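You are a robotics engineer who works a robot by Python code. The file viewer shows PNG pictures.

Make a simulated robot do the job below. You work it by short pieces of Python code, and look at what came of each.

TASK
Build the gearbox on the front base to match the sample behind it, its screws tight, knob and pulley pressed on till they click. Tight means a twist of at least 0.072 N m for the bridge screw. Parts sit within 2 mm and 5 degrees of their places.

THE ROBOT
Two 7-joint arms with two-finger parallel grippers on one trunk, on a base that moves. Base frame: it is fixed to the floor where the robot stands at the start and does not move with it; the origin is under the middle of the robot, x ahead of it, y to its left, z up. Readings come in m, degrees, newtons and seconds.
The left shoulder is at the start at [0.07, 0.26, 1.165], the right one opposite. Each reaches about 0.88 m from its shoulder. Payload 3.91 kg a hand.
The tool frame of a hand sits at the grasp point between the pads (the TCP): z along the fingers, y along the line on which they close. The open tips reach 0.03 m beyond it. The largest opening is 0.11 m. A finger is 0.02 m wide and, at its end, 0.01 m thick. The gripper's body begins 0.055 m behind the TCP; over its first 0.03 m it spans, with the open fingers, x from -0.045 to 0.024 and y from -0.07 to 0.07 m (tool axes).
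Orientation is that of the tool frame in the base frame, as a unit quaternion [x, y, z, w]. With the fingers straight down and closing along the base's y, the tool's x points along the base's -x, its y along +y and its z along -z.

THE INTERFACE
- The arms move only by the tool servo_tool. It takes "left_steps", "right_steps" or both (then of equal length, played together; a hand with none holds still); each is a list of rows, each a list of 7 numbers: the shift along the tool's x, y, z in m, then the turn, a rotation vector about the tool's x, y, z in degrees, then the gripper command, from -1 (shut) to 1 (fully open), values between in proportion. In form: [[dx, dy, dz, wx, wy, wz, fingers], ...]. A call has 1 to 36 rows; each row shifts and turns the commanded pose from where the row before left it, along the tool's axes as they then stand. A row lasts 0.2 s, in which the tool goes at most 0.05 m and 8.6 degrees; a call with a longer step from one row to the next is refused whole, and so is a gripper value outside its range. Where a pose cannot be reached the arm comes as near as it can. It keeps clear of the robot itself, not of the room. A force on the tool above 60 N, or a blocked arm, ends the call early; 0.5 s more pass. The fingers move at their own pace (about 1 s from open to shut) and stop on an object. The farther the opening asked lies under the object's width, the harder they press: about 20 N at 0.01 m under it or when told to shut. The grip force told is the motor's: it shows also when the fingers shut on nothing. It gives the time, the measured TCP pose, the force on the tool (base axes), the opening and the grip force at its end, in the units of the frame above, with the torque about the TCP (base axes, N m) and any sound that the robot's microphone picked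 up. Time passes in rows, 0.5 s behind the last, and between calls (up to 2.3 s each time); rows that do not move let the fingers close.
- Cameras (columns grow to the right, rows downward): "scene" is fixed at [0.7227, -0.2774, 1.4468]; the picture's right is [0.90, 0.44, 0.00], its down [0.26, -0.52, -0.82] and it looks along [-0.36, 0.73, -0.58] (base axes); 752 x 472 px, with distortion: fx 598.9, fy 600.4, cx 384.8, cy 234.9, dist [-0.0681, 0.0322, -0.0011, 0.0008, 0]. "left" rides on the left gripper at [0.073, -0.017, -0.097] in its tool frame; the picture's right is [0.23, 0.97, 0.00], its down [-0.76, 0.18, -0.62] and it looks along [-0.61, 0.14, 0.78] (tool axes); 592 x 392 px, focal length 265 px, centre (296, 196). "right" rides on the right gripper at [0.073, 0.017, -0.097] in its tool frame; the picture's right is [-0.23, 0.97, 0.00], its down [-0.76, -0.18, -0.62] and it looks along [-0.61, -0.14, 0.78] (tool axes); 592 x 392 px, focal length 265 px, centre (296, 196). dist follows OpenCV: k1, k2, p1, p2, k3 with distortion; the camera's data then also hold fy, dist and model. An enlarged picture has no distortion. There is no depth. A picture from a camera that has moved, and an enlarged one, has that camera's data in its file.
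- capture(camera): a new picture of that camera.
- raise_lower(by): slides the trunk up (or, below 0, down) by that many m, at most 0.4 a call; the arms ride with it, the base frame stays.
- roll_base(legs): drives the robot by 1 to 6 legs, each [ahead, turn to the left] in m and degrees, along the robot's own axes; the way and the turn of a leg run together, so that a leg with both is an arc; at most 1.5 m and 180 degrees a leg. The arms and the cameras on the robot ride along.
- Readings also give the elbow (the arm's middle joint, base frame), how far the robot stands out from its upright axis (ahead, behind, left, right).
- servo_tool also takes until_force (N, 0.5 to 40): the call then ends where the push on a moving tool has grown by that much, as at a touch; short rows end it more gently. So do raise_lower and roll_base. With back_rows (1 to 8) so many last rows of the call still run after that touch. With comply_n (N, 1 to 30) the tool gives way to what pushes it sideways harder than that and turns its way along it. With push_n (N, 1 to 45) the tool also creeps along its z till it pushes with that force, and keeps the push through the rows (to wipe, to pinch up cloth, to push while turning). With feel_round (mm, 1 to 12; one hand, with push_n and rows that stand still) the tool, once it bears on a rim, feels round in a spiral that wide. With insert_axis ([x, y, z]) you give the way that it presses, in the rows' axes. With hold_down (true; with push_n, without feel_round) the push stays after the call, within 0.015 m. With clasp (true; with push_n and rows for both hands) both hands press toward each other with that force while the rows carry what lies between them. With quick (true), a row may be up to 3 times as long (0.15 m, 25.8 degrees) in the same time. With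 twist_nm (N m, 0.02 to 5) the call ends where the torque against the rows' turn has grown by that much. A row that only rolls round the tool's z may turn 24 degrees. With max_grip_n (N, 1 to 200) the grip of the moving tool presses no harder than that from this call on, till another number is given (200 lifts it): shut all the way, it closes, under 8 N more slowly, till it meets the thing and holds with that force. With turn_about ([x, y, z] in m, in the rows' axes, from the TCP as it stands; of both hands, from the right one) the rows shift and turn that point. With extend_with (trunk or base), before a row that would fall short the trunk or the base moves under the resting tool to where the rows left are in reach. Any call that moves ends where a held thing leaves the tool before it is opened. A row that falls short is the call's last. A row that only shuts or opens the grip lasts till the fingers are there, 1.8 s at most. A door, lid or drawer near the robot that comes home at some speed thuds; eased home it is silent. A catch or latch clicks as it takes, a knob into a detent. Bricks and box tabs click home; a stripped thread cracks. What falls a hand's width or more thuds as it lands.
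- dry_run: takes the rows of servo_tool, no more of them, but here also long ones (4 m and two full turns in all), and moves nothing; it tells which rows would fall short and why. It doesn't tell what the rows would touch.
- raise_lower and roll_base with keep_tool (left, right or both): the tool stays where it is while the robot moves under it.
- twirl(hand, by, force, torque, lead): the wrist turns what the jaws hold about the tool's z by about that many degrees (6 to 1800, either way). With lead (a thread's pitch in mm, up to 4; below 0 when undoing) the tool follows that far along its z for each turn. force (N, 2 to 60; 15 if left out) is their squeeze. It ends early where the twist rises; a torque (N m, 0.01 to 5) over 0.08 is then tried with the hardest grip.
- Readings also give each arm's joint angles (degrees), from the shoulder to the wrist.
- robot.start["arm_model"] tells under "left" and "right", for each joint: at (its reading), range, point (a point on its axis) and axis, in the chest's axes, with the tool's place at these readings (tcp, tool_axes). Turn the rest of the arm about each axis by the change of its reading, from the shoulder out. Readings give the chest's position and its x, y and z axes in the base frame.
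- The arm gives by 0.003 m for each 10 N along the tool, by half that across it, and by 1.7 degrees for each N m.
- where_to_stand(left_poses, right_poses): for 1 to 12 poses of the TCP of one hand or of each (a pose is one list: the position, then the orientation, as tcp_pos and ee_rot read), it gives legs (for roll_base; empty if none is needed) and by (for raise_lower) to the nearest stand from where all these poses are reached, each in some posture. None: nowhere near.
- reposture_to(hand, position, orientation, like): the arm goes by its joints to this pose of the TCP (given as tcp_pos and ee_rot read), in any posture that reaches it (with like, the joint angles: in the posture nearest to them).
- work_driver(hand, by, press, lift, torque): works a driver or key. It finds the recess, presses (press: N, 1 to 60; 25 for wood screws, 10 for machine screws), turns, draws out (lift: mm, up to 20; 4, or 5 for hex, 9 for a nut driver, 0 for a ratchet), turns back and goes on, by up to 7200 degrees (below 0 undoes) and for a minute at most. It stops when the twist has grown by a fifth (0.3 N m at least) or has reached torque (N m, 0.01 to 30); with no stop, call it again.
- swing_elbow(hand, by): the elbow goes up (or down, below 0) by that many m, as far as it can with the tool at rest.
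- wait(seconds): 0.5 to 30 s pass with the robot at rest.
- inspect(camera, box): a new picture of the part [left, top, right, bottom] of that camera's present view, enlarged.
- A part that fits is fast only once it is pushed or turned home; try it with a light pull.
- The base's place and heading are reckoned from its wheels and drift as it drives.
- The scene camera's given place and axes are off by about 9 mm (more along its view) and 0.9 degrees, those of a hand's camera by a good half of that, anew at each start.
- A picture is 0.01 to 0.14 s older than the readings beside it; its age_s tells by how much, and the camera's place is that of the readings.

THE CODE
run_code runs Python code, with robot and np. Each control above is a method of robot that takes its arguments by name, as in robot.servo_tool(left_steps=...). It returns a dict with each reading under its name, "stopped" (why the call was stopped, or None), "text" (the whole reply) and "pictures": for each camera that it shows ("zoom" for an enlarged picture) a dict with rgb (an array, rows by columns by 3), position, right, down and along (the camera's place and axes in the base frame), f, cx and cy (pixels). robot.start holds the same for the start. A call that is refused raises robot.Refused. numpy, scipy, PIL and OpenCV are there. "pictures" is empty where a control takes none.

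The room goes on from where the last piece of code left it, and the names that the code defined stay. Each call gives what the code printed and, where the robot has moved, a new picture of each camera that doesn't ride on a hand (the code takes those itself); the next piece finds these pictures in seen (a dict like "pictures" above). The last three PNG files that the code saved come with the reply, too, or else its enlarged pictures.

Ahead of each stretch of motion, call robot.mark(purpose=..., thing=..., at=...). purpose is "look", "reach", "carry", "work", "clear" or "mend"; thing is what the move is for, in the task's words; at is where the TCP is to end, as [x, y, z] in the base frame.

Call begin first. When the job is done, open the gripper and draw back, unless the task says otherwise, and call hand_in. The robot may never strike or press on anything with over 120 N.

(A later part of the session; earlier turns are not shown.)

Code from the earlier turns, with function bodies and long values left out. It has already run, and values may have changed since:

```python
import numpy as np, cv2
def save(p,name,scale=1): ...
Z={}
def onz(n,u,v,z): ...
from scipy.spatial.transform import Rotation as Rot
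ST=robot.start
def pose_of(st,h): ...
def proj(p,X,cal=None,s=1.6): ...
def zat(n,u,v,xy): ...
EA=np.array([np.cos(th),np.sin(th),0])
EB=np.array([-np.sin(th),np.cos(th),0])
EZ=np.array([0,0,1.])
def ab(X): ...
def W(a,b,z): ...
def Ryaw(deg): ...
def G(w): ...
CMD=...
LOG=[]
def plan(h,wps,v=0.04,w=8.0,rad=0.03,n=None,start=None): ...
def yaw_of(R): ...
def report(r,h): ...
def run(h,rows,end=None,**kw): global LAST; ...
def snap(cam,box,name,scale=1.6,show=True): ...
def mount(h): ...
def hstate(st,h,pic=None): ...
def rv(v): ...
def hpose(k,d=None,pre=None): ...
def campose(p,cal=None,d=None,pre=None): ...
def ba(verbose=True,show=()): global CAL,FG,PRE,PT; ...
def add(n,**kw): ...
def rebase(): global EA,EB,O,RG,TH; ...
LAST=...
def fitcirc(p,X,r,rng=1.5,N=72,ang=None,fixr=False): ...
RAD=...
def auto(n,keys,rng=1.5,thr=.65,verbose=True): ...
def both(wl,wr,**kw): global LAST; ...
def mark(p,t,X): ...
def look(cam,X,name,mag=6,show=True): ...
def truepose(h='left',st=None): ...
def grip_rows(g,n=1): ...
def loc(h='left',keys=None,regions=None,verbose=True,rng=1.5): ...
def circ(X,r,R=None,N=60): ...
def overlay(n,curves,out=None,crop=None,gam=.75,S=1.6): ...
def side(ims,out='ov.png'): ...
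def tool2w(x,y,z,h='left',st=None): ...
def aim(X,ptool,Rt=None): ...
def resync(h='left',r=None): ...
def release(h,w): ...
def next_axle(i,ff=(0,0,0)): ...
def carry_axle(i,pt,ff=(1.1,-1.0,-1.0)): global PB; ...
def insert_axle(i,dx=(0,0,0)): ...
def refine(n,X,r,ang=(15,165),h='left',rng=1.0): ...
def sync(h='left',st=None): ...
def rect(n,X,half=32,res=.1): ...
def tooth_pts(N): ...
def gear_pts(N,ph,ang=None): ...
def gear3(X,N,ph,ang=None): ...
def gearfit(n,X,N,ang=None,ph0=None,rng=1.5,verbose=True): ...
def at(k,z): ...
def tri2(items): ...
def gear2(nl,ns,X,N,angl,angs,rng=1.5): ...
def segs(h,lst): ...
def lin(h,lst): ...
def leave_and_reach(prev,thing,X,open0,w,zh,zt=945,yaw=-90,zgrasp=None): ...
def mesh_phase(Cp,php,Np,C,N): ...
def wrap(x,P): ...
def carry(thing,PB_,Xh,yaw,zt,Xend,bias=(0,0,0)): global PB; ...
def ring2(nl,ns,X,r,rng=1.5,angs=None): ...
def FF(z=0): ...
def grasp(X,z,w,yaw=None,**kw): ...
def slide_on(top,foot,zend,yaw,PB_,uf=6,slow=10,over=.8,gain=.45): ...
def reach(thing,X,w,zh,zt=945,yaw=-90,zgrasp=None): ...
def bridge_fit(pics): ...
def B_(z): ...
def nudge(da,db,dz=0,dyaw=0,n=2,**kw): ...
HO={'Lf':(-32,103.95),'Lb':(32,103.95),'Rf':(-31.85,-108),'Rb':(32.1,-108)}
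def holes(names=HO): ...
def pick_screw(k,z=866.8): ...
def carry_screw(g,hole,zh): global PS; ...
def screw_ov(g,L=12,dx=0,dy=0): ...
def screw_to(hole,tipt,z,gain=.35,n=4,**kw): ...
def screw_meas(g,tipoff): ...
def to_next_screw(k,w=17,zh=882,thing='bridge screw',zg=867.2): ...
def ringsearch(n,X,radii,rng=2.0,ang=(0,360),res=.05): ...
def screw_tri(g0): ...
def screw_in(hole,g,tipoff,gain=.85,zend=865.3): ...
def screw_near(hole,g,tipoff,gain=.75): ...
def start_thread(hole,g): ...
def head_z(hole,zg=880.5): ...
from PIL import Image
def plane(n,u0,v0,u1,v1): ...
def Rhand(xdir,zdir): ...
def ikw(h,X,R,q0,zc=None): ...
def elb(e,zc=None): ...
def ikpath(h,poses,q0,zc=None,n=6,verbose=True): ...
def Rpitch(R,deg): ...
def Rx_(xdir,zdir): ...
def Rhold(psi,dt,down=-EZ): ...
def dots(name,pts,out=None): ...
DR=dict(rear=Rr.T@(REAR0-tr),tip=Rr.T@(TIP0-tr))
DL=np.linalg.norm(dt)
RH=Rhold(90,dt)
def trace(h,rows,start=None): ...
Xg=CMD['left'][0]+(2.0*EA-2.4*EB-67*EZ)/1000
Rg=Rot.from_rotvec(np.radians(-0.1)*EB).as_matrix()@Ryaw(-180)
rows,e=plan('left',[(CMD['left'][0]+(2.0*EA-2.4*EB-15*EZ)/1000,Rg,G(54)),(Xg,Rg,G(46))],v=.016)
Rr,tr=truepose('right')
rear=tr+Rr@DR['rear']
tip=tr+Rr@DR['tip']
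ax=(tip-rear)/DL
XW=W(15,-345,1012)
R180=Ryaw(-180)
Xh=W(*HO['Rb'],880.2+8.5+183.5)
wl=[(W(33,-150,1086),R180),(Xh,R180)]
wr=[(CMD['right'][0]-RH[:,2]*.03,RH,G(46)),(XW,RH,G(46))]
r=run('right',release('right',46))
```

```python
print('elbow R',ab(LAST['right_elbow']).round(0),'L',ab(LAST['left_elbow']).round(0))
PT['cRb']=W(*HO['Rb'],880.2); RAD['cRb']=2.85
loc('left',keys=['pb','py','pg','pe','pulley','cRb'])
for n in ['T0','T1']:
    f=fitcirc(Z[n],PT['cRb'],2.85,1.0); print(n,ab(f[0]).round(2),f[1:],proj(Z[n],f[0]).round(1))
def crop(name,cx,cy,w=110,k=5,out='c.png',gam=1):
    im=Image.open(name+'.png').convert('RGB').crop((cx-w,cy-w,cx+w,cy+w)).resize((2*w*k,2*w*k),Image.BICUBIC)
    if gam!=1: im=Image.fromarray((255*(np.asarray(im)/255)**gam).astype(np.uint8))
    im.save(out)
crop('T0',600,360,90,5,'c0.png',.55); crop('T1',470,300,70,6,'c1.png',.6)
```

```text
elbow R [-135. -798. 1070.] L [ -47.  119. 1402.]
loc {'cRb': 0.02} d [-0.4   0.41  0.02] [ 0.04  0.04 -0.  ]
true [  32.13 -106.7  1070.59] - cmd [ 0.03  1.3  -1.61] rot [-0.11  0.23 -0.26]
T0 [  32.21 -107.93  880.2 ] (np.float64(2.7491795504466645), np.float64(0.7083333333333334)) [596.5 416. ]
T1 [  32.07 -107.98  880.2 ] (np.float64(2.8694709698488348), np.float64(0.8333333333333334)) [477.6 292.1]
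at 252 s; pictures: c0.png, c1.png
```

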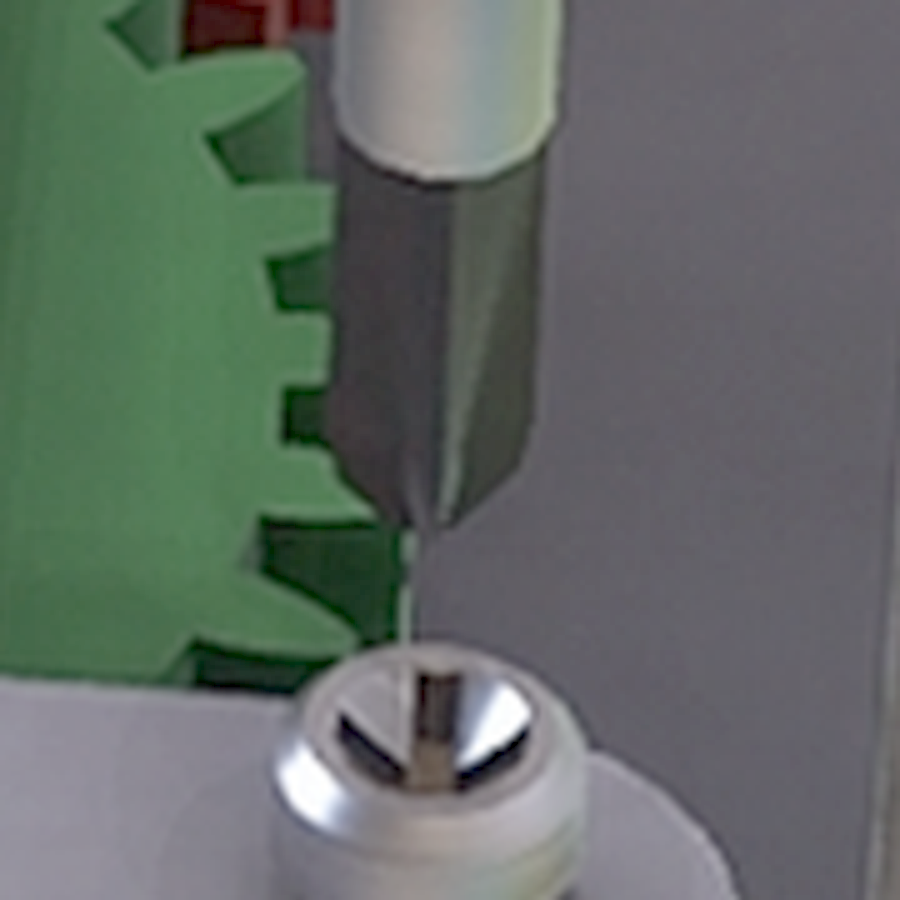

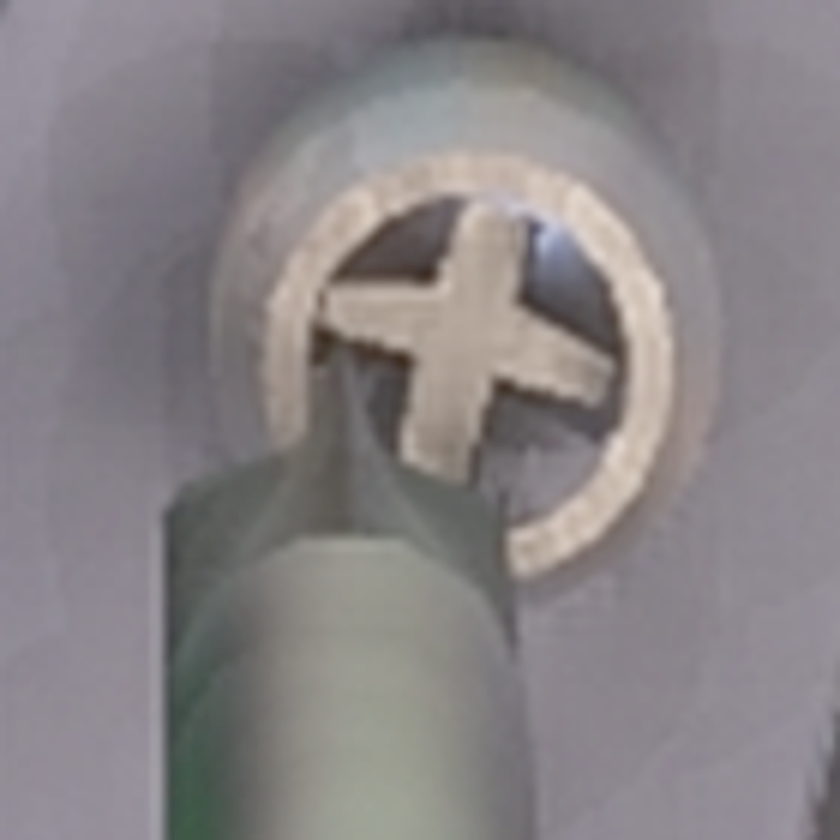

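```python
print(LAST['stands out'], LAST['robot x, y, heading'])
hd=np.radians(LAST['robot x, y, heading'][2]); e=np.array(LAST['right_elbow'][:2])-LAST['robot x, y, heading'][:2]; print('elbow lateral',e@[np.sin(hd),-np.cos(hd)])
def edges(name,v,u0,u1):
    im=np.sqrt(np.asarray(Image.open(name+'.png').convert('RGB')).astype(float)); row=im[v-2:v+3].mean(0); g=np.linalg.norm(np.gradient(row,axis=0),axis=1)
    out=[]
    for uc in (u0,u1):
        j=uc-4+g[uc-4:uc+5].argmax(); w=g[j-1:j+2]; out.append(j+.5+.5*(w[0]-w[2])/(w[0]-2*w[1]+w[2]))
    return np.array(out)
for v,u0,u1 in [(10,588,634),(60,586,632),(200,581,626),(280,578,622)]: print('T0',v,edges('T0',v,u0,u1).round(1))
for v,u0,u1 in [(335,427,486),(380,428,491),(440,428,495),(545,429,503)]: print('T1',v,edges('T1',v,u0,u1).round(1))
c0=[(edges('T0',v,u0,u1).mean(),v) for v,u0,u1 in [(10,588,634),(280,578,622)]]
c1=[(edges('T1',v,u0,u1).mean(),v) for v,u0,u1 in [(345,427,487),(545,429,503)]]
o1,n1=plane('T0',*c0[0],*c0[1]); o3,n3=plane('T1',*c1[0],*c1[1])
Rl,tl=truepose('left')
def axat(z): return np.linalg.solve(np.array([n1,n3,EZ]),[n1@o1,n3@o3,z/1000])
for z in [887,900,950,1000,1070]: X=axat(z); print(z,ab(X).round(2),'tool',(Rl.T@(X-tl)*1000).round(2),proj(Z['T0'],X).round(1),proj(Z['T1'],X).round(1))
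print(zat('T0',595.3,372.5,axat(887)))
```

```text
[0.535, 0.284, 0.451, 0.613] [0.1322, 0.0179, 15.6]
elbow lateral 0.5402275088332307
T0 10 [587.1 634. ]
T0 60 [587.4 632. ]
T0 200 [579.4 625.2]
T0 280 [576.9 621.6]
T1 335 [427.4 486.5]
T1 380 [427.4 490.8]
T1 440 [428.3 494.4]
T1 545 [429.1 502.9]
true [  32.13 -106.7  1070.59] - cmd [ 0.03  1.3  -1.61] rot [-0.11  0.23 -0.26]
887 [  31.68 -105.68  887.  ] tool [  0.29  -1.36 183.59] [595.5 369.5] [456.1 308.8]
900 [  31.66 -105.76  900.  ] tool [  0.22  -1.26 170.59] [598.4 300.9] [457.6 346.1]
950 [  31.59 -106.08  950.  ] tool [ -0.06  -0.85 120.59] [610.   24.2] [465.  522.1]
1000 [  31.52 -106.39 1000.  ] tool [-0.33 -0.44 70.59] [ 622.5 -274.3] [475.7 776. ]
1070 [  31.42 -106.84 1070.  ] tool [-0.71  0.13  0.59] [ 641.8 -734.3] [ 502.2 1405.2]
(np.float64(0.886426606764746), np.float64(5.227344888222226e-06))
at 252 s; pictures: none, as the robot has not moved
```

```python
z=snap('left',None,'E0'); 
print(proj(z,np.array(LAST['right_elbow'])))
print([k for k in Z.keys() if Z[k]['cam']=='right'][:60])
```

```text
[1312.6198  637.1227]
['right0', 'r1', 'rf1', 'rf2', 'r2', 'R1', 'R1a', 'R1b', 'Rf', 'D3', 'P0', 'r_239.8_0', 'r_239.8_1', 'P1', 'P3', 'r_242.1_0', 'H0', 'H6']
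at 252 s; pictures: E0.png
```

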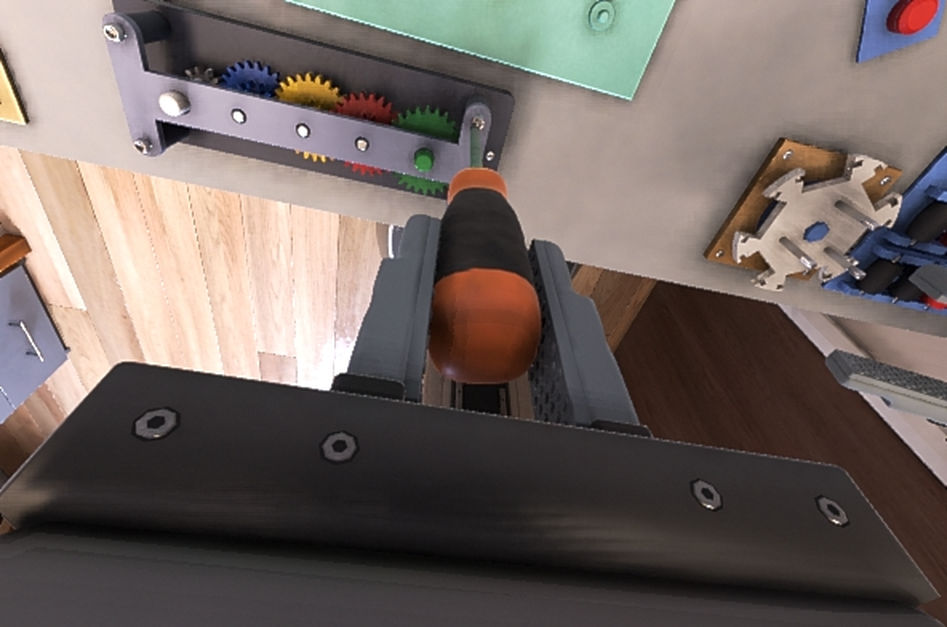

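```python
for u,v in [(778,306),(860,403),(945,503)]: print('floor edge',ab(onz('E0',u,v,0.0)).round(0))
save(Z['Rf'],'o1.png',1.6); save(Z['R1'],'o2.png',1.6)
print(Z['Rf']['rgb'].shape,Z['R1']['rgb'].shape,Z['Rf']['f'],Z['R1']['f'])
```

```text
floor edge [ -538. -1331.     0.]
floor edge [ -917. -2022.     0.]
floor edge [-1538. -3158.     0.]
(392, 592, 3) (392, 592, 3) 265.3 265.3
at 252 s; pictures: o1.png, o2.png
```

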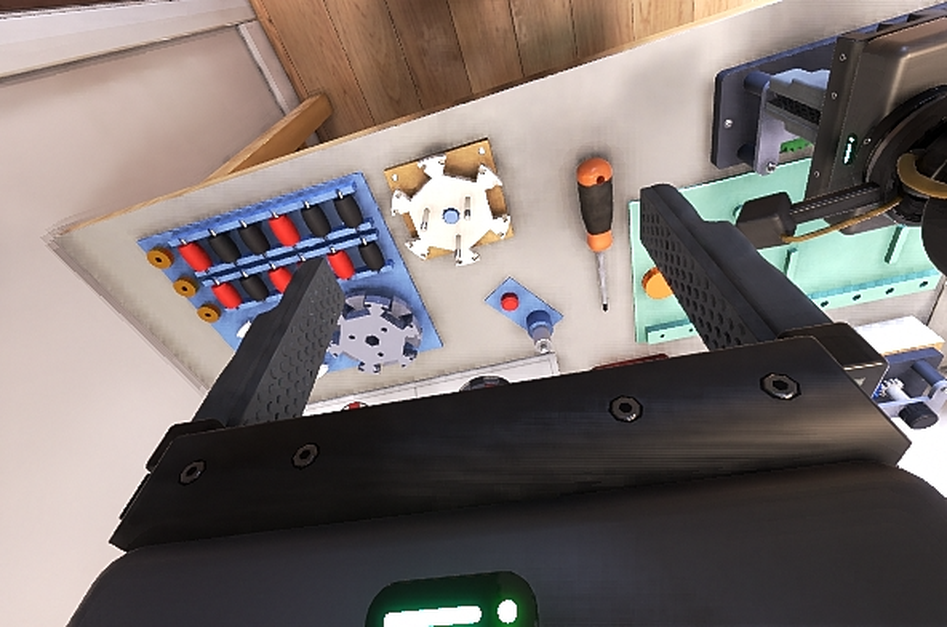

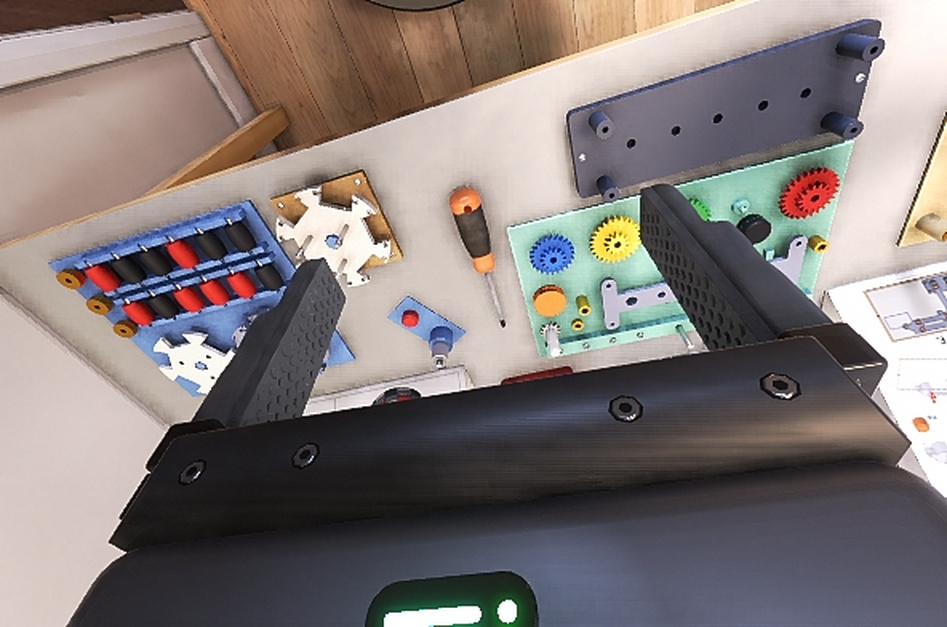

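```python
for u,v in [(255,24),(303,97)]: print('floor edge',ab(onz('Rf',u,v,0.0)).round(0))
for u,v in [(205,40),(254,112)]: print('floor edge R1',ab(onz('R1',u,v,0.0)).round(0))
print('table corner',ab(onz('Rf',52,238,.818)).round(0),ab(onz('Rf',200,388,.818)).round(0))
```

```text
floor edge [-228. -859.    0.]
floor edge [ -51. -832.    0.]
floor edge R1 [-231. -870.    0.]
floor edge R1 [ -51. -852.    0.]
table corner [ -83. -853.  818.] [ 182. -864.  818.]
at 252 s; pictures: none, as the robot has not moved
```

```python
PTIP=np.array([0.29,-1.36,184.2])
Xh=CMD['left'][0]+(0.4*EA-2.1*EB)/1000
XW=W(15,-310,1005)
mark('reach','bridge screw',Xh)
both([(Xh,R180)],[(XW,RH,G(46))],v=.015)
print('elbow R',ab(LAST['right_elbow']).round(0))
def tipcheck(k,zh=880.2,show=True):
    PT['c'+k]=W(*HO[k],zh); RAD['c'+k]=2.85
    Rl,tl=truepose('left'); X=tl+Rl@PTIP/1000; print('tip by pose',ab(X).round(2),'off',(ab(X)-ab(PT['c'+k])).round(2))
    look('scene',W(*HO[k],888),'T0',mag=6); look('left',W(*HO[k],888),'T1',mag=6)
    for n,o,w,kk in [('T0','c0.png',90,4),('T1','c1.png',70,5)]:
        u,v=proj(Z[n],W(*HO[k],zh+5)); crop(n,int(u),int(v),w,kk,o,.6); print(n,'crop origin',int(u)-w,int(v)-w,'x',kk)
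tipcheck('Rb')
```

```text
t=253.5 left ab=[  32.8 -110.1 1069.1] cmd=[  32.5 -110.1 1072.2] rot err(a,b,z)=[-0.08  0.24 -0.24] F(a,b,z)=[ 0.2  0.3 -0.4] T=[0.02, -0.01, 0.0] w=28.9 gf=19.6 stop=None q=[132.7, 22.0, -115.0, 120.6, -63.2, 30.1, 10.1]
   > left joints allow a turn about the tool's z of: [180.0, -160.0]
   > right joints allow a turn about the tool's z of: [280.0, -60.0]
t=253.5 right ab=[  15.4 -308.3 1004.9] cmd=[  15. -310. 1005.] rot err(a,b,z)=[ 0.02  0.18 -0.04] F(a,b,z)=[0.5 0.5 0.4] T=[0.01, 0.01, 0.02] w=45.9 gf=0.1 stop=None q=[65.3, 46.9, -77.4, 121.8, -20.8, 15.0, -111.0]
   > left joints allow a turn about the tool's z of: [180.0, -160.0]
   > right joints allow a turn about the tool's z of: [280.0, -60.0]
elbow R [-114. -771. 1056.]
true [  32.84 -110.14 1069.1 ] - cmd [ 0.34 -0.04 -3.1 ] rot [-0.08  0.24 -0.24]
tip by pose [  32.35 -109.02  884.9 ] off [ 0.25 -1.02  4.7 ]
T0 crop origin 506 300 x 4
T1 crop origin 401 234 x 5
at 254 s; pictures: scene, T1.png, c0.png, c1.png
```

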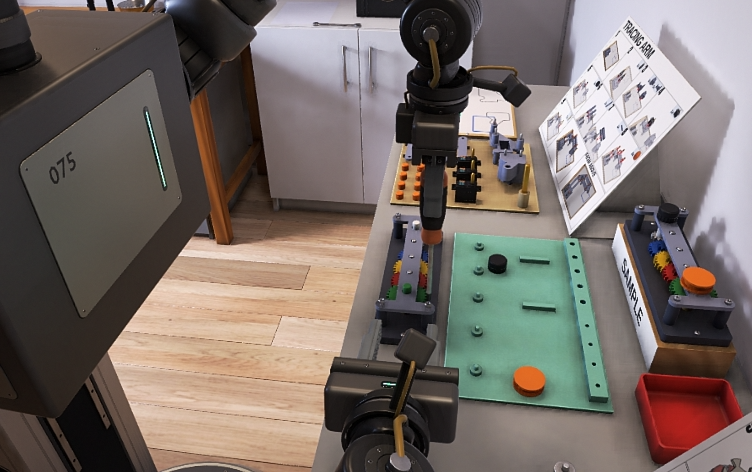

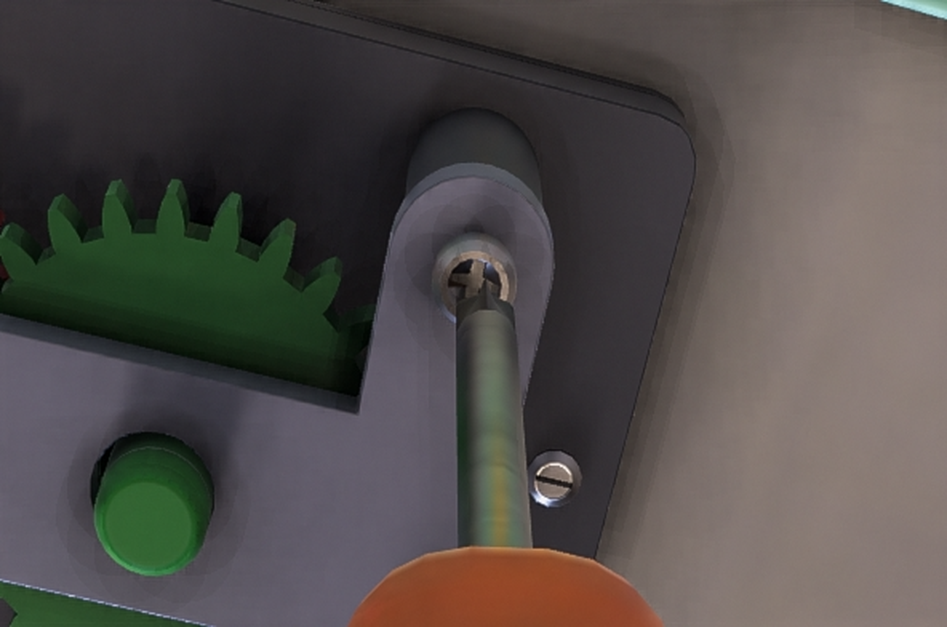

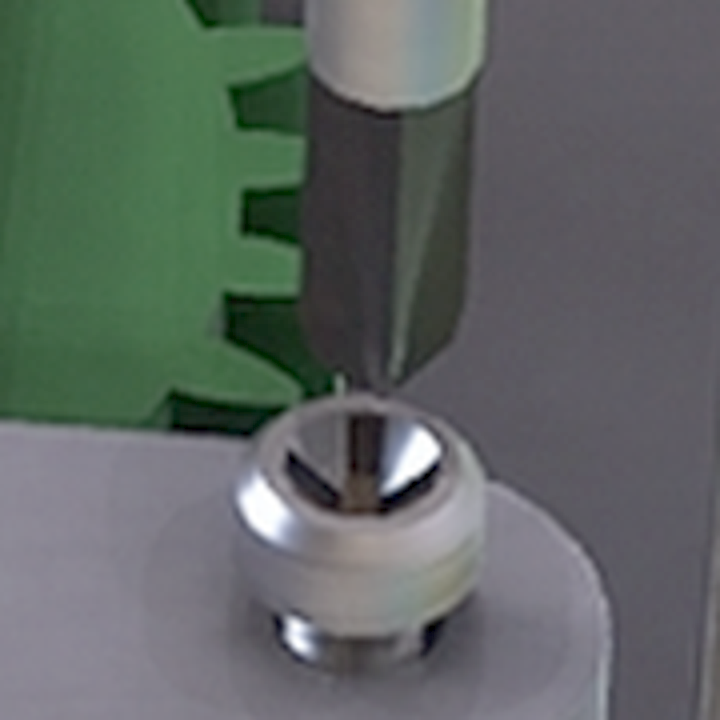

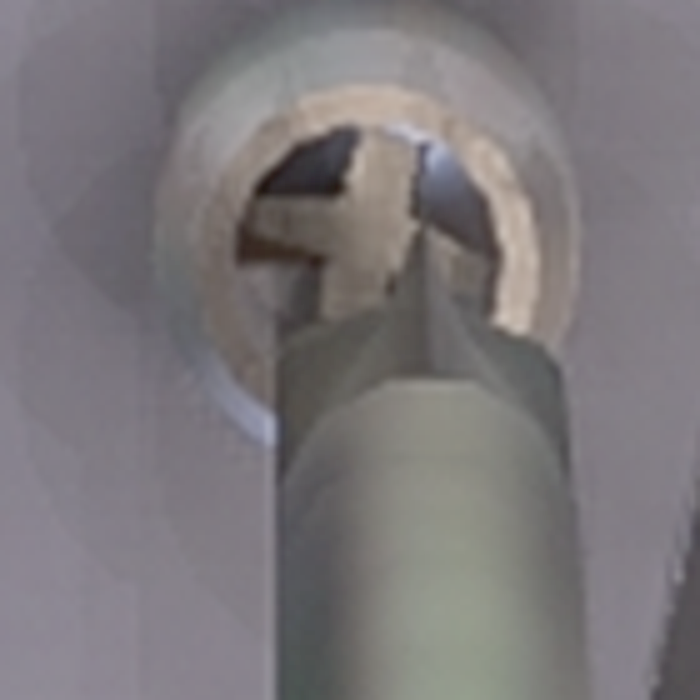

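```python
def pose_cmd(h,r):
    t,R=pose_of(r,h); CMD[h]=[t.copy(),R.copy(),CMD[h][2]]
def drive(by=2300,torque=.11,press=10,lift=4):
    global LAST
    r=robot.work_driver(hand='left',by=by,press=press,lift=lift,torque=torque); LAST=r
    print(r['text']); return r
mark('work','bridge screw',CMD['left'][0]-EZ*.01)
r=drive()
```

```text
time: 309.4
left_tcp_pos: [0.5038, 0.288, 1.0666]
left_ee_rot: [-0.476, 0.879, 0.0, -0.002]
left_contact_force: [0.2, -0.5, -0.6]
left_ft_torque: [-0.03, 0.0, 0.03]
left_gripper_width: 0.0289
left_grip_force: 19.9
left_joint angles: [129.8, 23.4, -111.6, 121.0, -66.9, 28.8, -132.2]
left_elbow: [0.3617, 0.4825, 1.389]
right_tcp_pos: [0.5519, 0.0909, 1.0052]
right_ee_rot: [0.449, 0.628, 0.367, -0.519]
right_contact_force: [-0.4, 0.5, -0.2]
right_ft_torque: [-0.01, 0.0, -0.01]
right_gripper_width: 0.0459
right_grip_force: 0.1
right_joint angles: [65.3, 46.9, -77.4, 121.9, -20.9, 15.1, -111.0]
right_elbow: [0.5806, -0.3936, 1.0562]
trunk travel left (down, up): [-0.677, 0.263]
robot x, y, heading: [0.1321, 0.0179, 15.6]
stands out: [0.492, 0.284, 0.455, 0.588]
chest position: [0.1265, 0.0174, 1.1673]
chest axes: [[0.9627, 0.2707, -0.0002], [-0.2707, 0.9627, 0.0001], [0.0002, 0.0, 1.0]]
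turned: 958.0
at 309 s; pictures: scene
```

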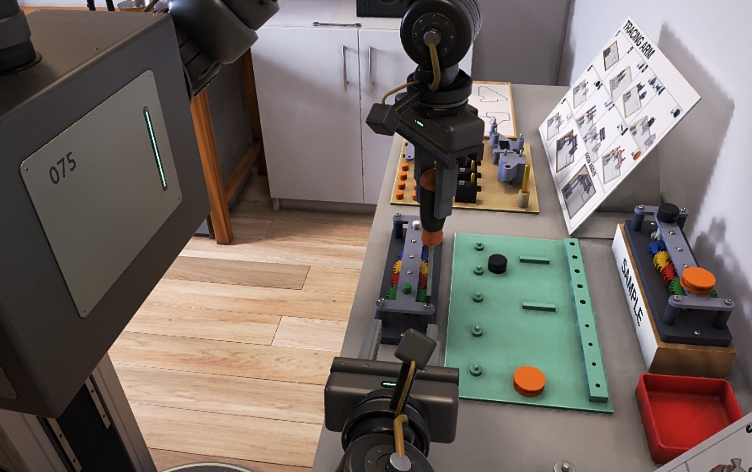

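```python
print({k:v for k,v in r.items() if k not in ('pictures','text') and not k.startswith(('left','right'))})
pose_cmd('left',r)
tipcheck('Rb',878.1)
head_z('Rb',878.1); head_z('Rf',880.2)
print(yaw_of(CMD['left'][1]))
```

```text
{'stopped': None, 'time': 309.4, 'trunk travel left (down, up)': [-0.677, 0.263], 'robot x, y, heading': [0.1321, 0.0179, 15.6], 'stands out': [0.492, 0.284, 0.455, 0.588], 'chest position': [0.1265, 0.0174, 1.1673], 'chest axes': [[0.9627, 0.2707, -0.0002], [-0.2707, 0.9627, 0.0001], [0.0002, 0.0, 1.0]], 'turned': 958.0}
true [  34.3  -106.52 1066.6 ] - cmd [0. 0. 0.] rot [0. 0. 0.]
tip by pose [  34.18 -107.89  882.4 ] off [2.08 0.11 4.3 ]
T0 crop origin 506 311 x 4
T1 crop origin 402 230 x 5
Rb head top z 878.13 side 0.15 score 1.36
Rf head top z 880.27 side 0.02 score 1.58
37.87555497572771
at 309 s; pictures: T1.png, c0.png, c1.png
```

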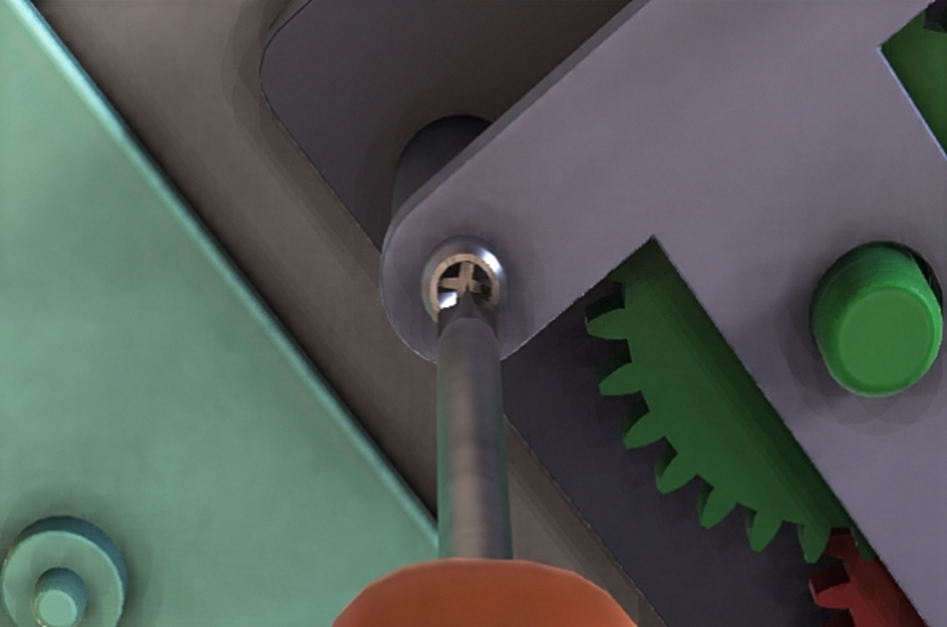

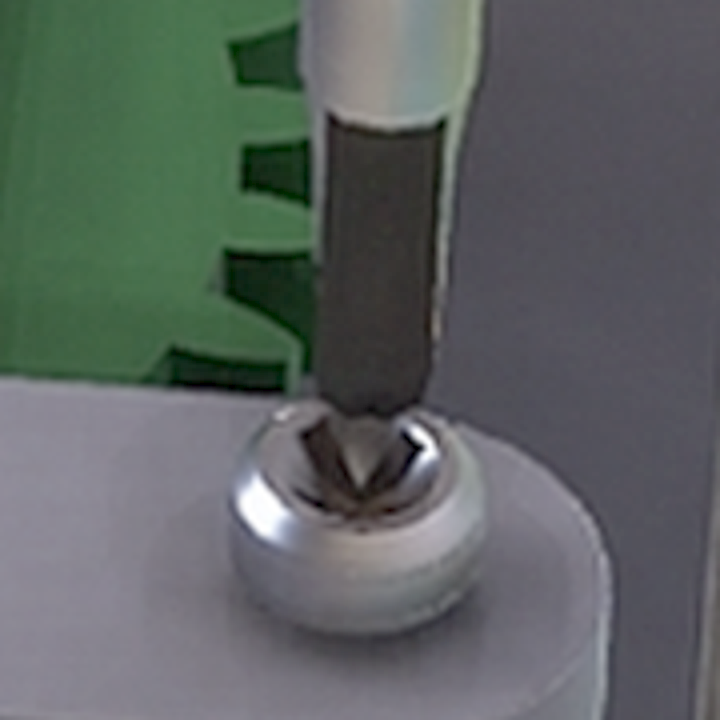

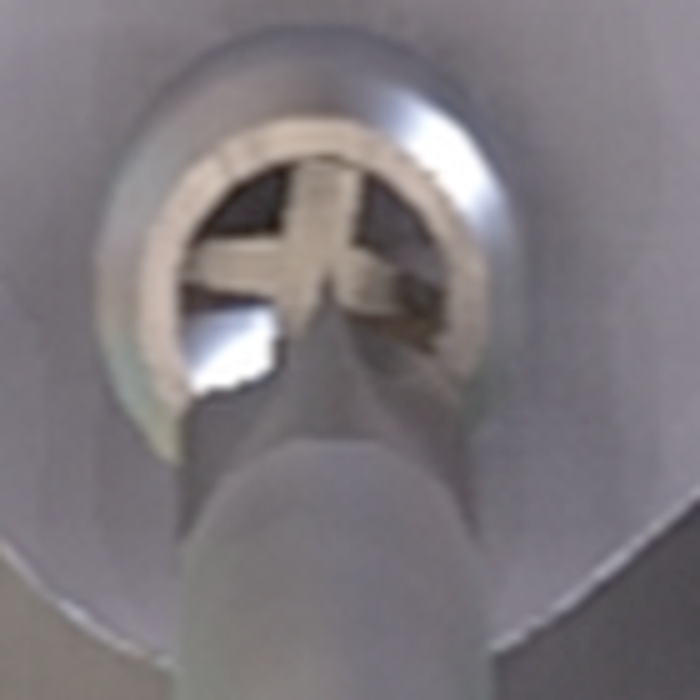

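```python
r=drive(by=1500)
pose_cmd('left',r)
tipcheck('Rb',876.6)
head_z('Rb',876.8)
```

```text
time: 347.4
left_tcp_pos: [0.5035, 0.2866, 1.0583]
left_ee_rot: [-0.67, 0.743, 0.002, -0.002]
left_contact_force: [-0.4, 0.5, 0.6]
left_ft_torque: [-0.02, 0.14, -0.06]
left_gripper_width: 0.0289
left_grip_force: 19.7
left_joint angles: [128.3, 23.3, -110.6, 121.2, -67.9, 27.8, -104.8]
left_elbow: [0.367, 0.4814, 1.3827]
right_tcp_pos: [0.5518, 0.0909, 1.0051]
right_ee_rot: [0.45, 0.627, 0.368, -0.519]
right_contact_force: [-0.5, 0.8, -0.1]
right_ft_torque: [0.0, -0.02, 0.01]
right_gripper_width: 0.0459
right_grip_force: 0.1
right_joint angles: [65.3, 46.9, -77.4, 121.8, -20.9, 15.1, -111.0]
right_elbow: [0.5806, -0.3936, 1.0562]
trunk travel left (down, up): [-0.677, 0.263]
robot x, y, heading: [0.1321, 0.0179, 15.6]
stands out: [0.496, 0.284, 0.453, 0.588]
chest position: [0.1265, 0.0173, 1.1674]
chest axes: [[0.9627, 0.2707, -0.0002], [-0.2707, 0.9627, 0.0001], [0.0002, 0.0, 1.0]]
turned: 714.0
stopped: the twist has grown
true [  33.56 -107.74 1058.3 ] - cmd [0. 0. 0.] rot [0. 0. 0.]
tip by pose [  33.71 -108.19  874.1 ] off [ 1.61 -0.19 -2.5 ]
T0 crop origin 506 318 x 4
T1 crop origin 401 226 x 5
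Rb head top z 876.73 side 0.1 score 1.67
at 347 s; pictures: scene, T1.png, c0.png, c1.png
```

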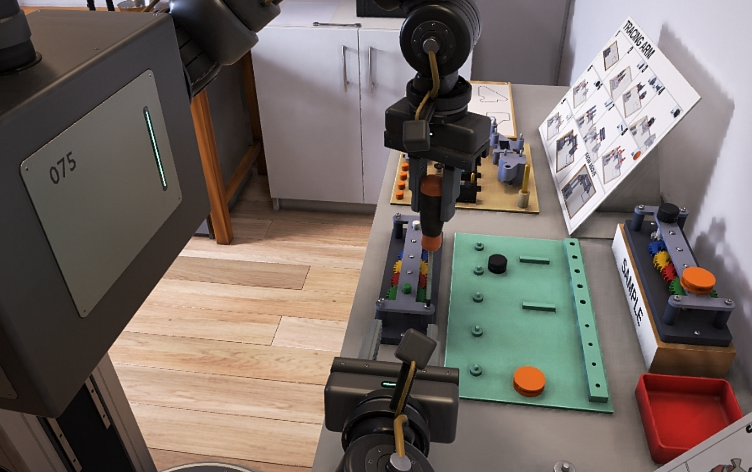

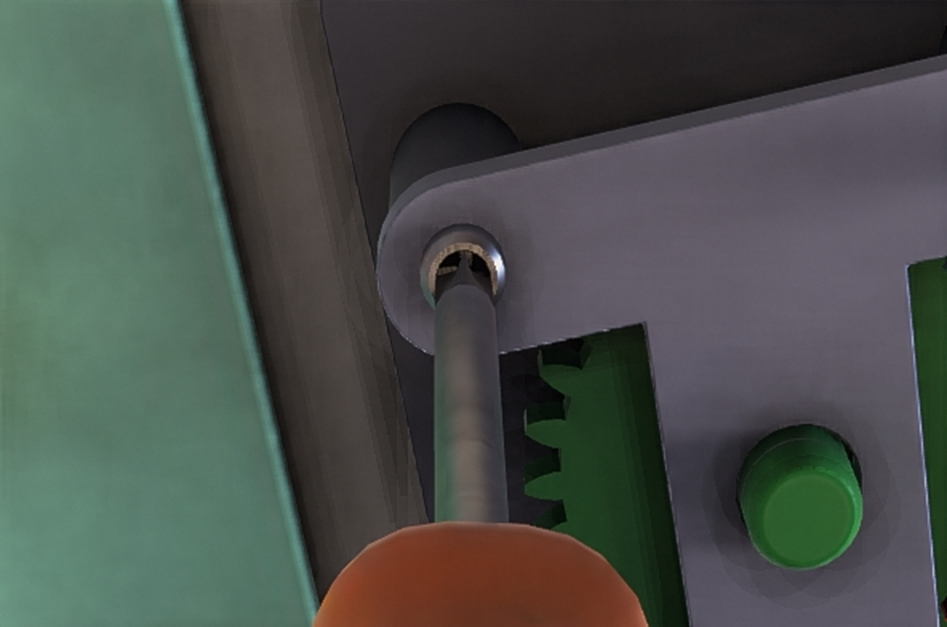

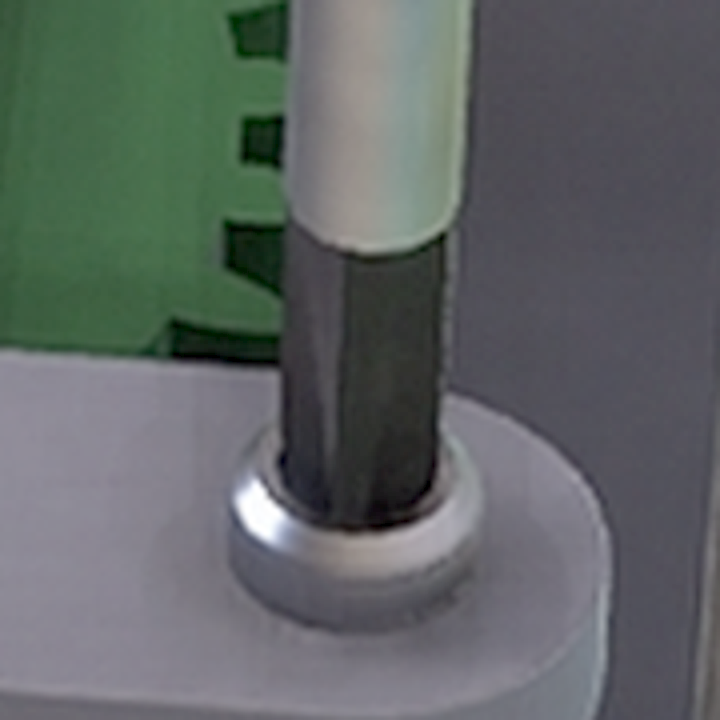

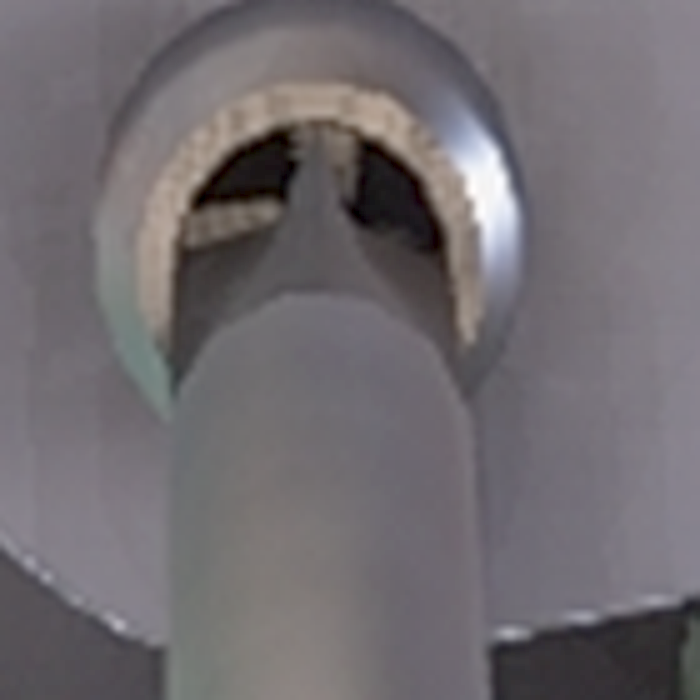

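```python
y0=yaw_of(CMD['left'][1])
mark('work','bridge screw',CMD['left'][0])
rows=grip_rows(-1,2)+[[0,0,0,0,0,1.5,-1.]]*14
r=robot.servo_tool(left_steps=[[float(x) for x in q] for q in rows],push_n=10,twist_nm=.10); LAST=r
print(r['text']); print('yaw change',yaw_of(pose_of(r,'left')[1])-y0)
look('left',W(*HO['Rb'],880),'T2',mag=6)
```

```text
time: 350.4
left_tcp_pos: [0.5023, 0.2872, 1.0582]
left_ee_rot: [-0.6, 0.8, 0.002, -0.004]
left_contact_force: [-0.1, -0.3, 0.3]
left_ft_torque: [-0.04, 0.06, 0.06]
left_gripper_width: 0.0289
left_grip_force: 19.8
left_joint angles: [128.2, 23.3, -110.6, 121.0, -67.9, 28.0, -115.3]
left_elbow: [0.367, 0.4814, 1.3827]
right_tcp_pos: [0.5521, 0.0911, 1.005]
right_ee_rot: [0.449, 0.627, 0.368, -0.52]
right_contact_force: [0.4, -0.4, -0.2]
right_ft_torque: [0.02, 0.0, -0.03]
right_gripper_width: 0.0459
right_grip_force: 0.0
right_joint angles: [65.3, 46.9, -77.4, 121.8, -20.9, 15.1, -111.0]
right_elbow: [0.5806, -0.3936, 1.0562]
left joints allow a turn about the tool's z of: [60.0, -280.0]
trunk travel left (down, up): [-0.677, 0.263]
robot x, y, heading: [0.1322, 0.0179, 15.6]
stands out: [0.497, 0.284, 0.454, 0.588]
chest position: [0.1268, 0.0175, 1.1674]
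chest axes: [[0.9627, 0.2707, -0.0005], [-0.2707, 0.9627, 0.0], [0.0005, 0.0002, 1.0]]
stopped in row 10 (left hand): the torque grew by the amount asked; the commanded pose is now the measured one
yaw change -10.344435488280112
at 350 s; pictures: scene, T2.png
```

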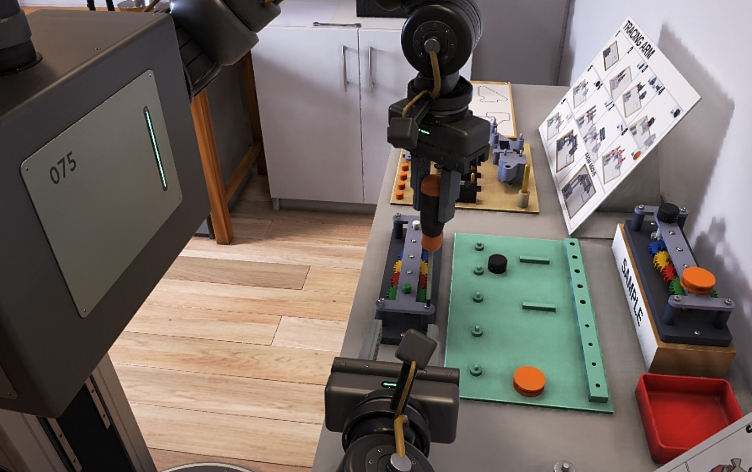

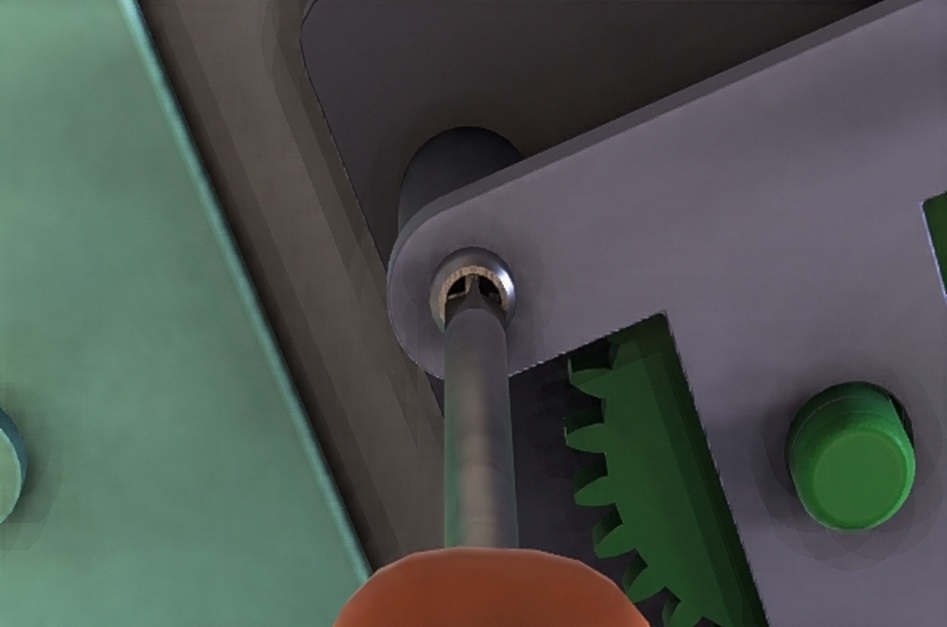

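```python
def topview(name,c,half=6,k=60):
    p=Z[name]; s=np.linspace(half,-half,2*half*k); A,B=np.meshgrid(s,s,indexing='ij')
    uv=proj(p,c+(A[...,None]*EA+B[...,None]*EB)/1000,s=1)-.5
    im=cv2.remap(p['rgb'].astype(np.uint8),uv[...,0].astype(np.float32),uv[...,1].astype(np.float32),cv2.INTER_CUBIC)
    return (255*(im/255)**.6).astype(np.uint8)
ims=[]
for n in ['T1','T2']:
    c=W(*HO['Rb'],876.7); f=fitcirc(Z[n],c,2.85,2.0,ang=(180,330),fixr=True); print(ab(f[0]),f[1:])
    ims.append(topview(n,f[0],6,50))
Image.fromarray(np.hstack(ims)).save('cmp.png')
tz=[[x[2]['left_ft_torque'][2] for x in LOG[-60:]]]; print(np.std(tz),np.mean(tz))
print([x[2]['left_ft_torque'][2] for x in LOG[-14:]]); print(np.std([x[2]['right_ft_torque'] for x in LOG[-100:-20]],axis=0))
```

```text
(n, X, half=32, res=0.1)
[  32.7687 -108.4765  876.7   ] (np.float64(2.849784956950919), np.float64(1.0))
[  32.0757 -108.3544  876.7   ] (np.float64(2.8499127691842245), np.float64(1.0))
0.019163043135739747 -0.0016666666666666668
[0.02, -0.01, 0.02, -0.02, 0.0, 0.05, 0.0, -0.02, 0.01, -0.02, -0.01, -0.03, -0.05, 0.0]
[0.0195 0.0188 0.0172]
at 350 s; pictures: cmp.png
```

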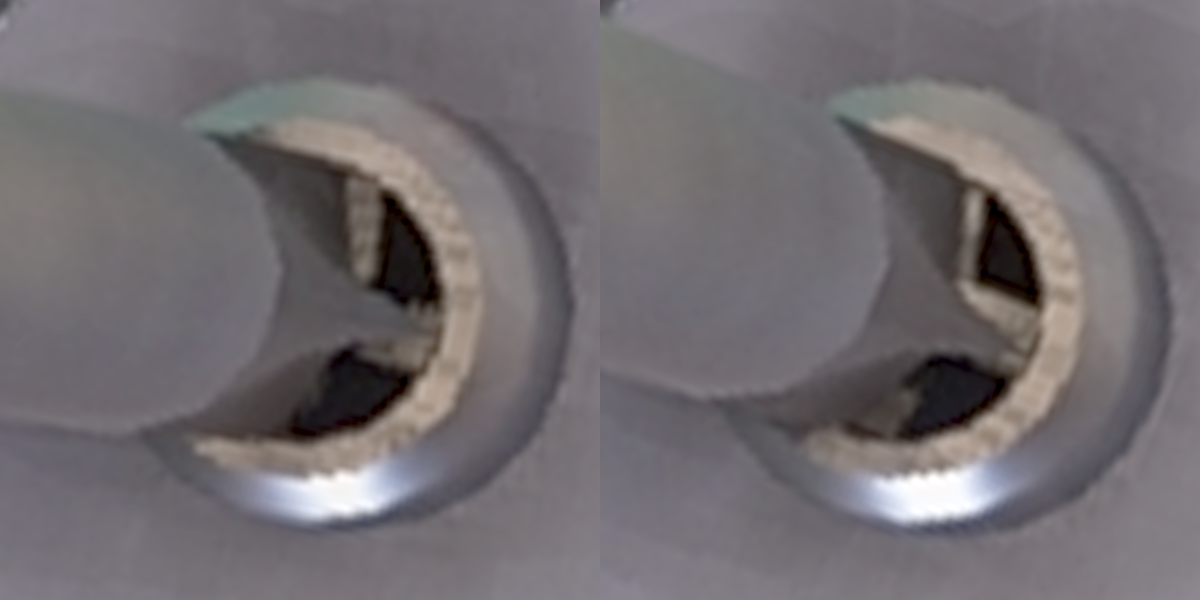

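```python
def tq(n=6):
    global LAST
    T=[];F=[]
    for i in range(n):
        r=robot.wait(seconds=.5); T.append(r['left_ft_torque']); F.append(r['left_contact_force'])
    LAST=r; T=np.array(T); print('Tz',T[:,2],'mean',T.mean(0).round(3),'F',np.mean(F,0).round(1),'yaw',round(yaw_of(pose_of(r,'left')[1]),2),'t',r['time']); return T[:,2].mean()
tq(5)
```

```text
Tz [0.01 0.04 0.03 0.04 0.07] mean [-0.038  0.064  0.038] F [-0.1 -0.4 -0.2] yaw 54.74 t 352.9
at 353 s; pictures: scene
```

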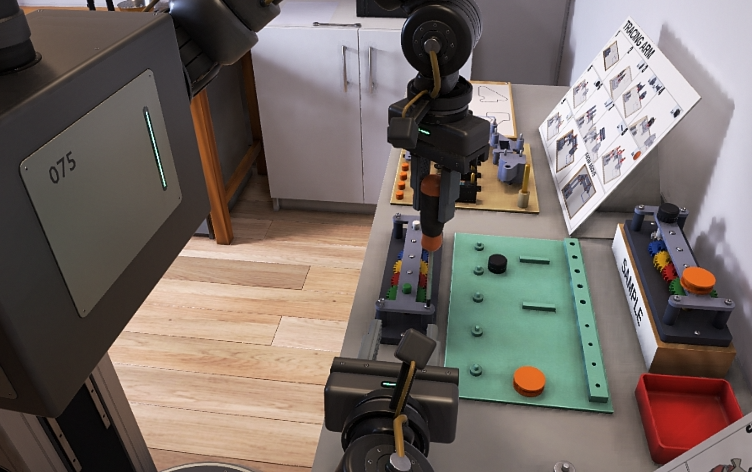

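```python
def prove(deg=1.,n=6,tw=.08):
    global LAST
    y0=yaw_of(pose_of(LAST,'left')[1])
    rows=grip_rows(-1,2)+[[0.,0.,0.,0.,0.,float(deg),-1.]]*n
    r=robot.servo_tool(left_steps=rows,push_n=10,twist_nm=tw,hold_down=True); LAST=r
    print([l for l in r['text'].split('\n') if l.split(':')[0] not in ST],r['left_ft_torque'],r['left_contact_force'],'yaw change',round(yaw_of(pose_of(r,'left')[1])-y0,2))
    t=tq(4); pose_cmd('left',LAST); return t
prove()
look('left',W(*HO['Rb'],880),'T3',mag=6,show=False)
ims=[]
for n in ['T1','T3']:
    c=W(*HO['Rb'],876.7); f=fitcirc(Z[n],c,2.85,2.0,ang=(180,330),fixr=True); ims.append(topview(n,f[0],6,50))
Image.fromarray(np.hstack(ims)).save('cmp.png')
```

```text
["left joints allow a turn about the tool's z of: [50.0, -280.0]", 'stopped in row 5 (left hand): the torque grew by the amount asked; the commanded pose is now the measured one'] [-0.03, 0.09, 0.09] [-0.9, -1.0, 0.5] yaw change -0.41
Tz [0.04 0.07 0.06 0.05] mean [-0.048  0.143  0.055] F [-0.6 -0.4  0. ] yaw 54.33 t 356.3
at 356 s; pictures: scene, cmp.png
```

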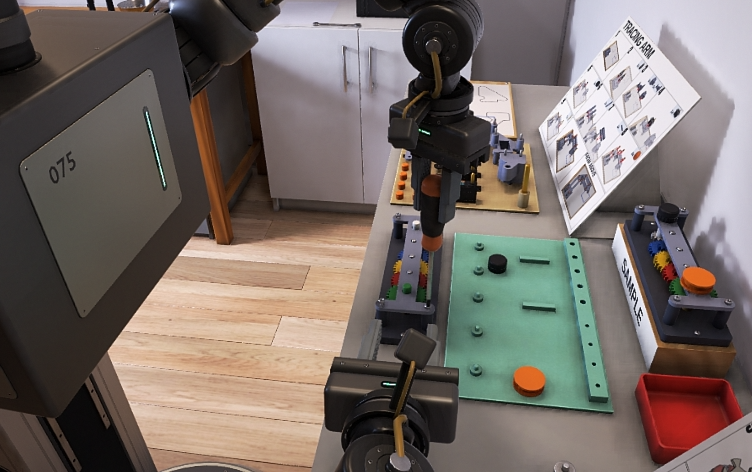

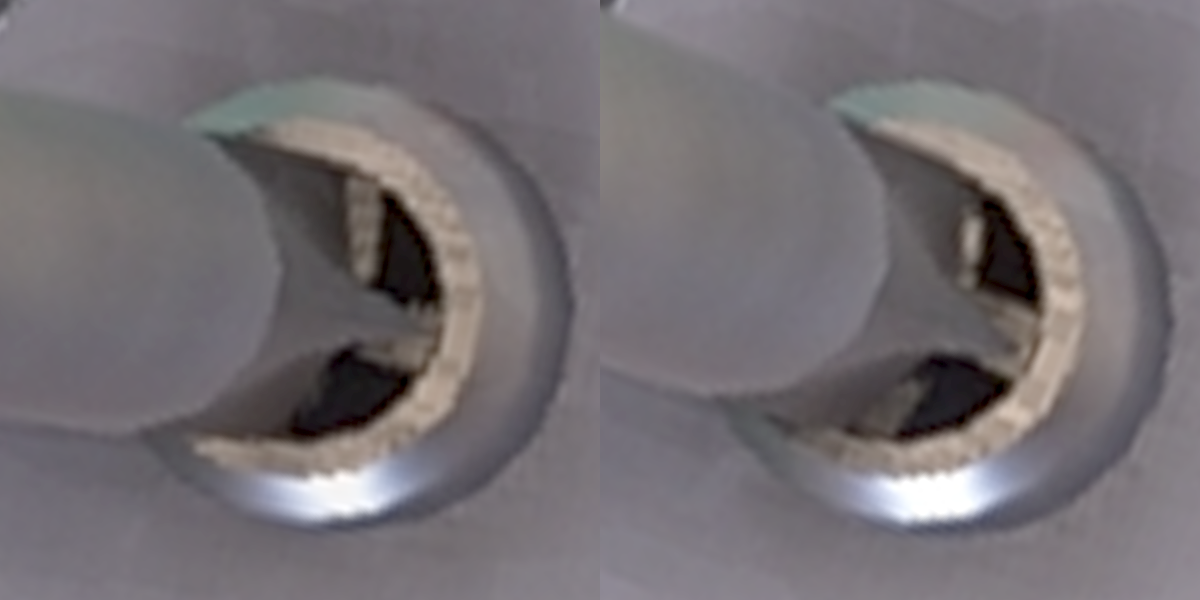

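```python
def to_screw(k,yaw=-180,ff=(0.,-.3,1.5),zt=893,h=6.5):
    p,R,g=CMD['left']; y0=yaw_of(R); y0=y0-360 if y0>-60 else y0
    Re=Ryaw(yaw); X=W(*HO[k],880.2+h)-Re@PTIP/1000+(ff[0]*EA+ff[1]*EB+ff[2]*EZ)/1000
    zt_=(zt+184.2+1.5)/1000; p1=np.r_[p[:2],zt_]; d=X-p; d[2]=0; L=np.linalg.norm(d); d/=L
    p2=np.r_[(X-d*.012)[:2],zt_]
    wps=[(p+EZ*.007,R),(p1+d*.004,R),((p1+p2)/2,Ryaw((y0+yaw)/2)),(p2,Re),(X,Re)]
    rows,e=plan('left',wps,v=.025,w=8,rad=.01)
    tz=[ab(pp+RR@PTIP/1000).round(1) for pp,RR in trace('left',rows)]
    t=robot.dry_run(left_steps=rows)['text']; print(len(rows),t,[tuple(x) for x in np.array(tz[:4]).tolist()])
    assert 'every row' in t
    mark('carry','screwdriver',X); return run('left',rows,e)
to_screw('Lb')
tipcheck('Lb')
```

```text
20 every row is in reach [(33.7, -108.0, 882.5), (33.6, -97.7, 894.3), (33.8, -92.6, 894.5), (33.9, -80.9, 894.5)]
t=360.7 left ab=[  30.7  102.7 1071.8] cmd=[  31.7  102.3 1072.4] rot err(a,b,z)=[-0.06 -0.34 -0.13] F(a,b,z)=[ 0.   0.4 -0.8] T=[-0.02, 0.03, -0.01] w=28.9 gf=20.0 stop=None q=[140.8, 51.0, -126.1, 123.5, -78.5, 27.7, -21.4]
   > left joints allow a turn about the tool's z of: [150.0, -190.0]
true [  30.73  102.75 1071.8 ] - cmd [-0.98  0.46 -0.6 ] rot [-0.06 -0.34 -0.13]
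tip by pose [ 32.11 103.92 887.6 ] off [ 0.11 -0.03  7.4 ]
T0 crop origin 509 299 x 4
T1 crop origin 400 235 x 5
at 361 s; pictures: scene, T1.png, c0.png, c1.png
```

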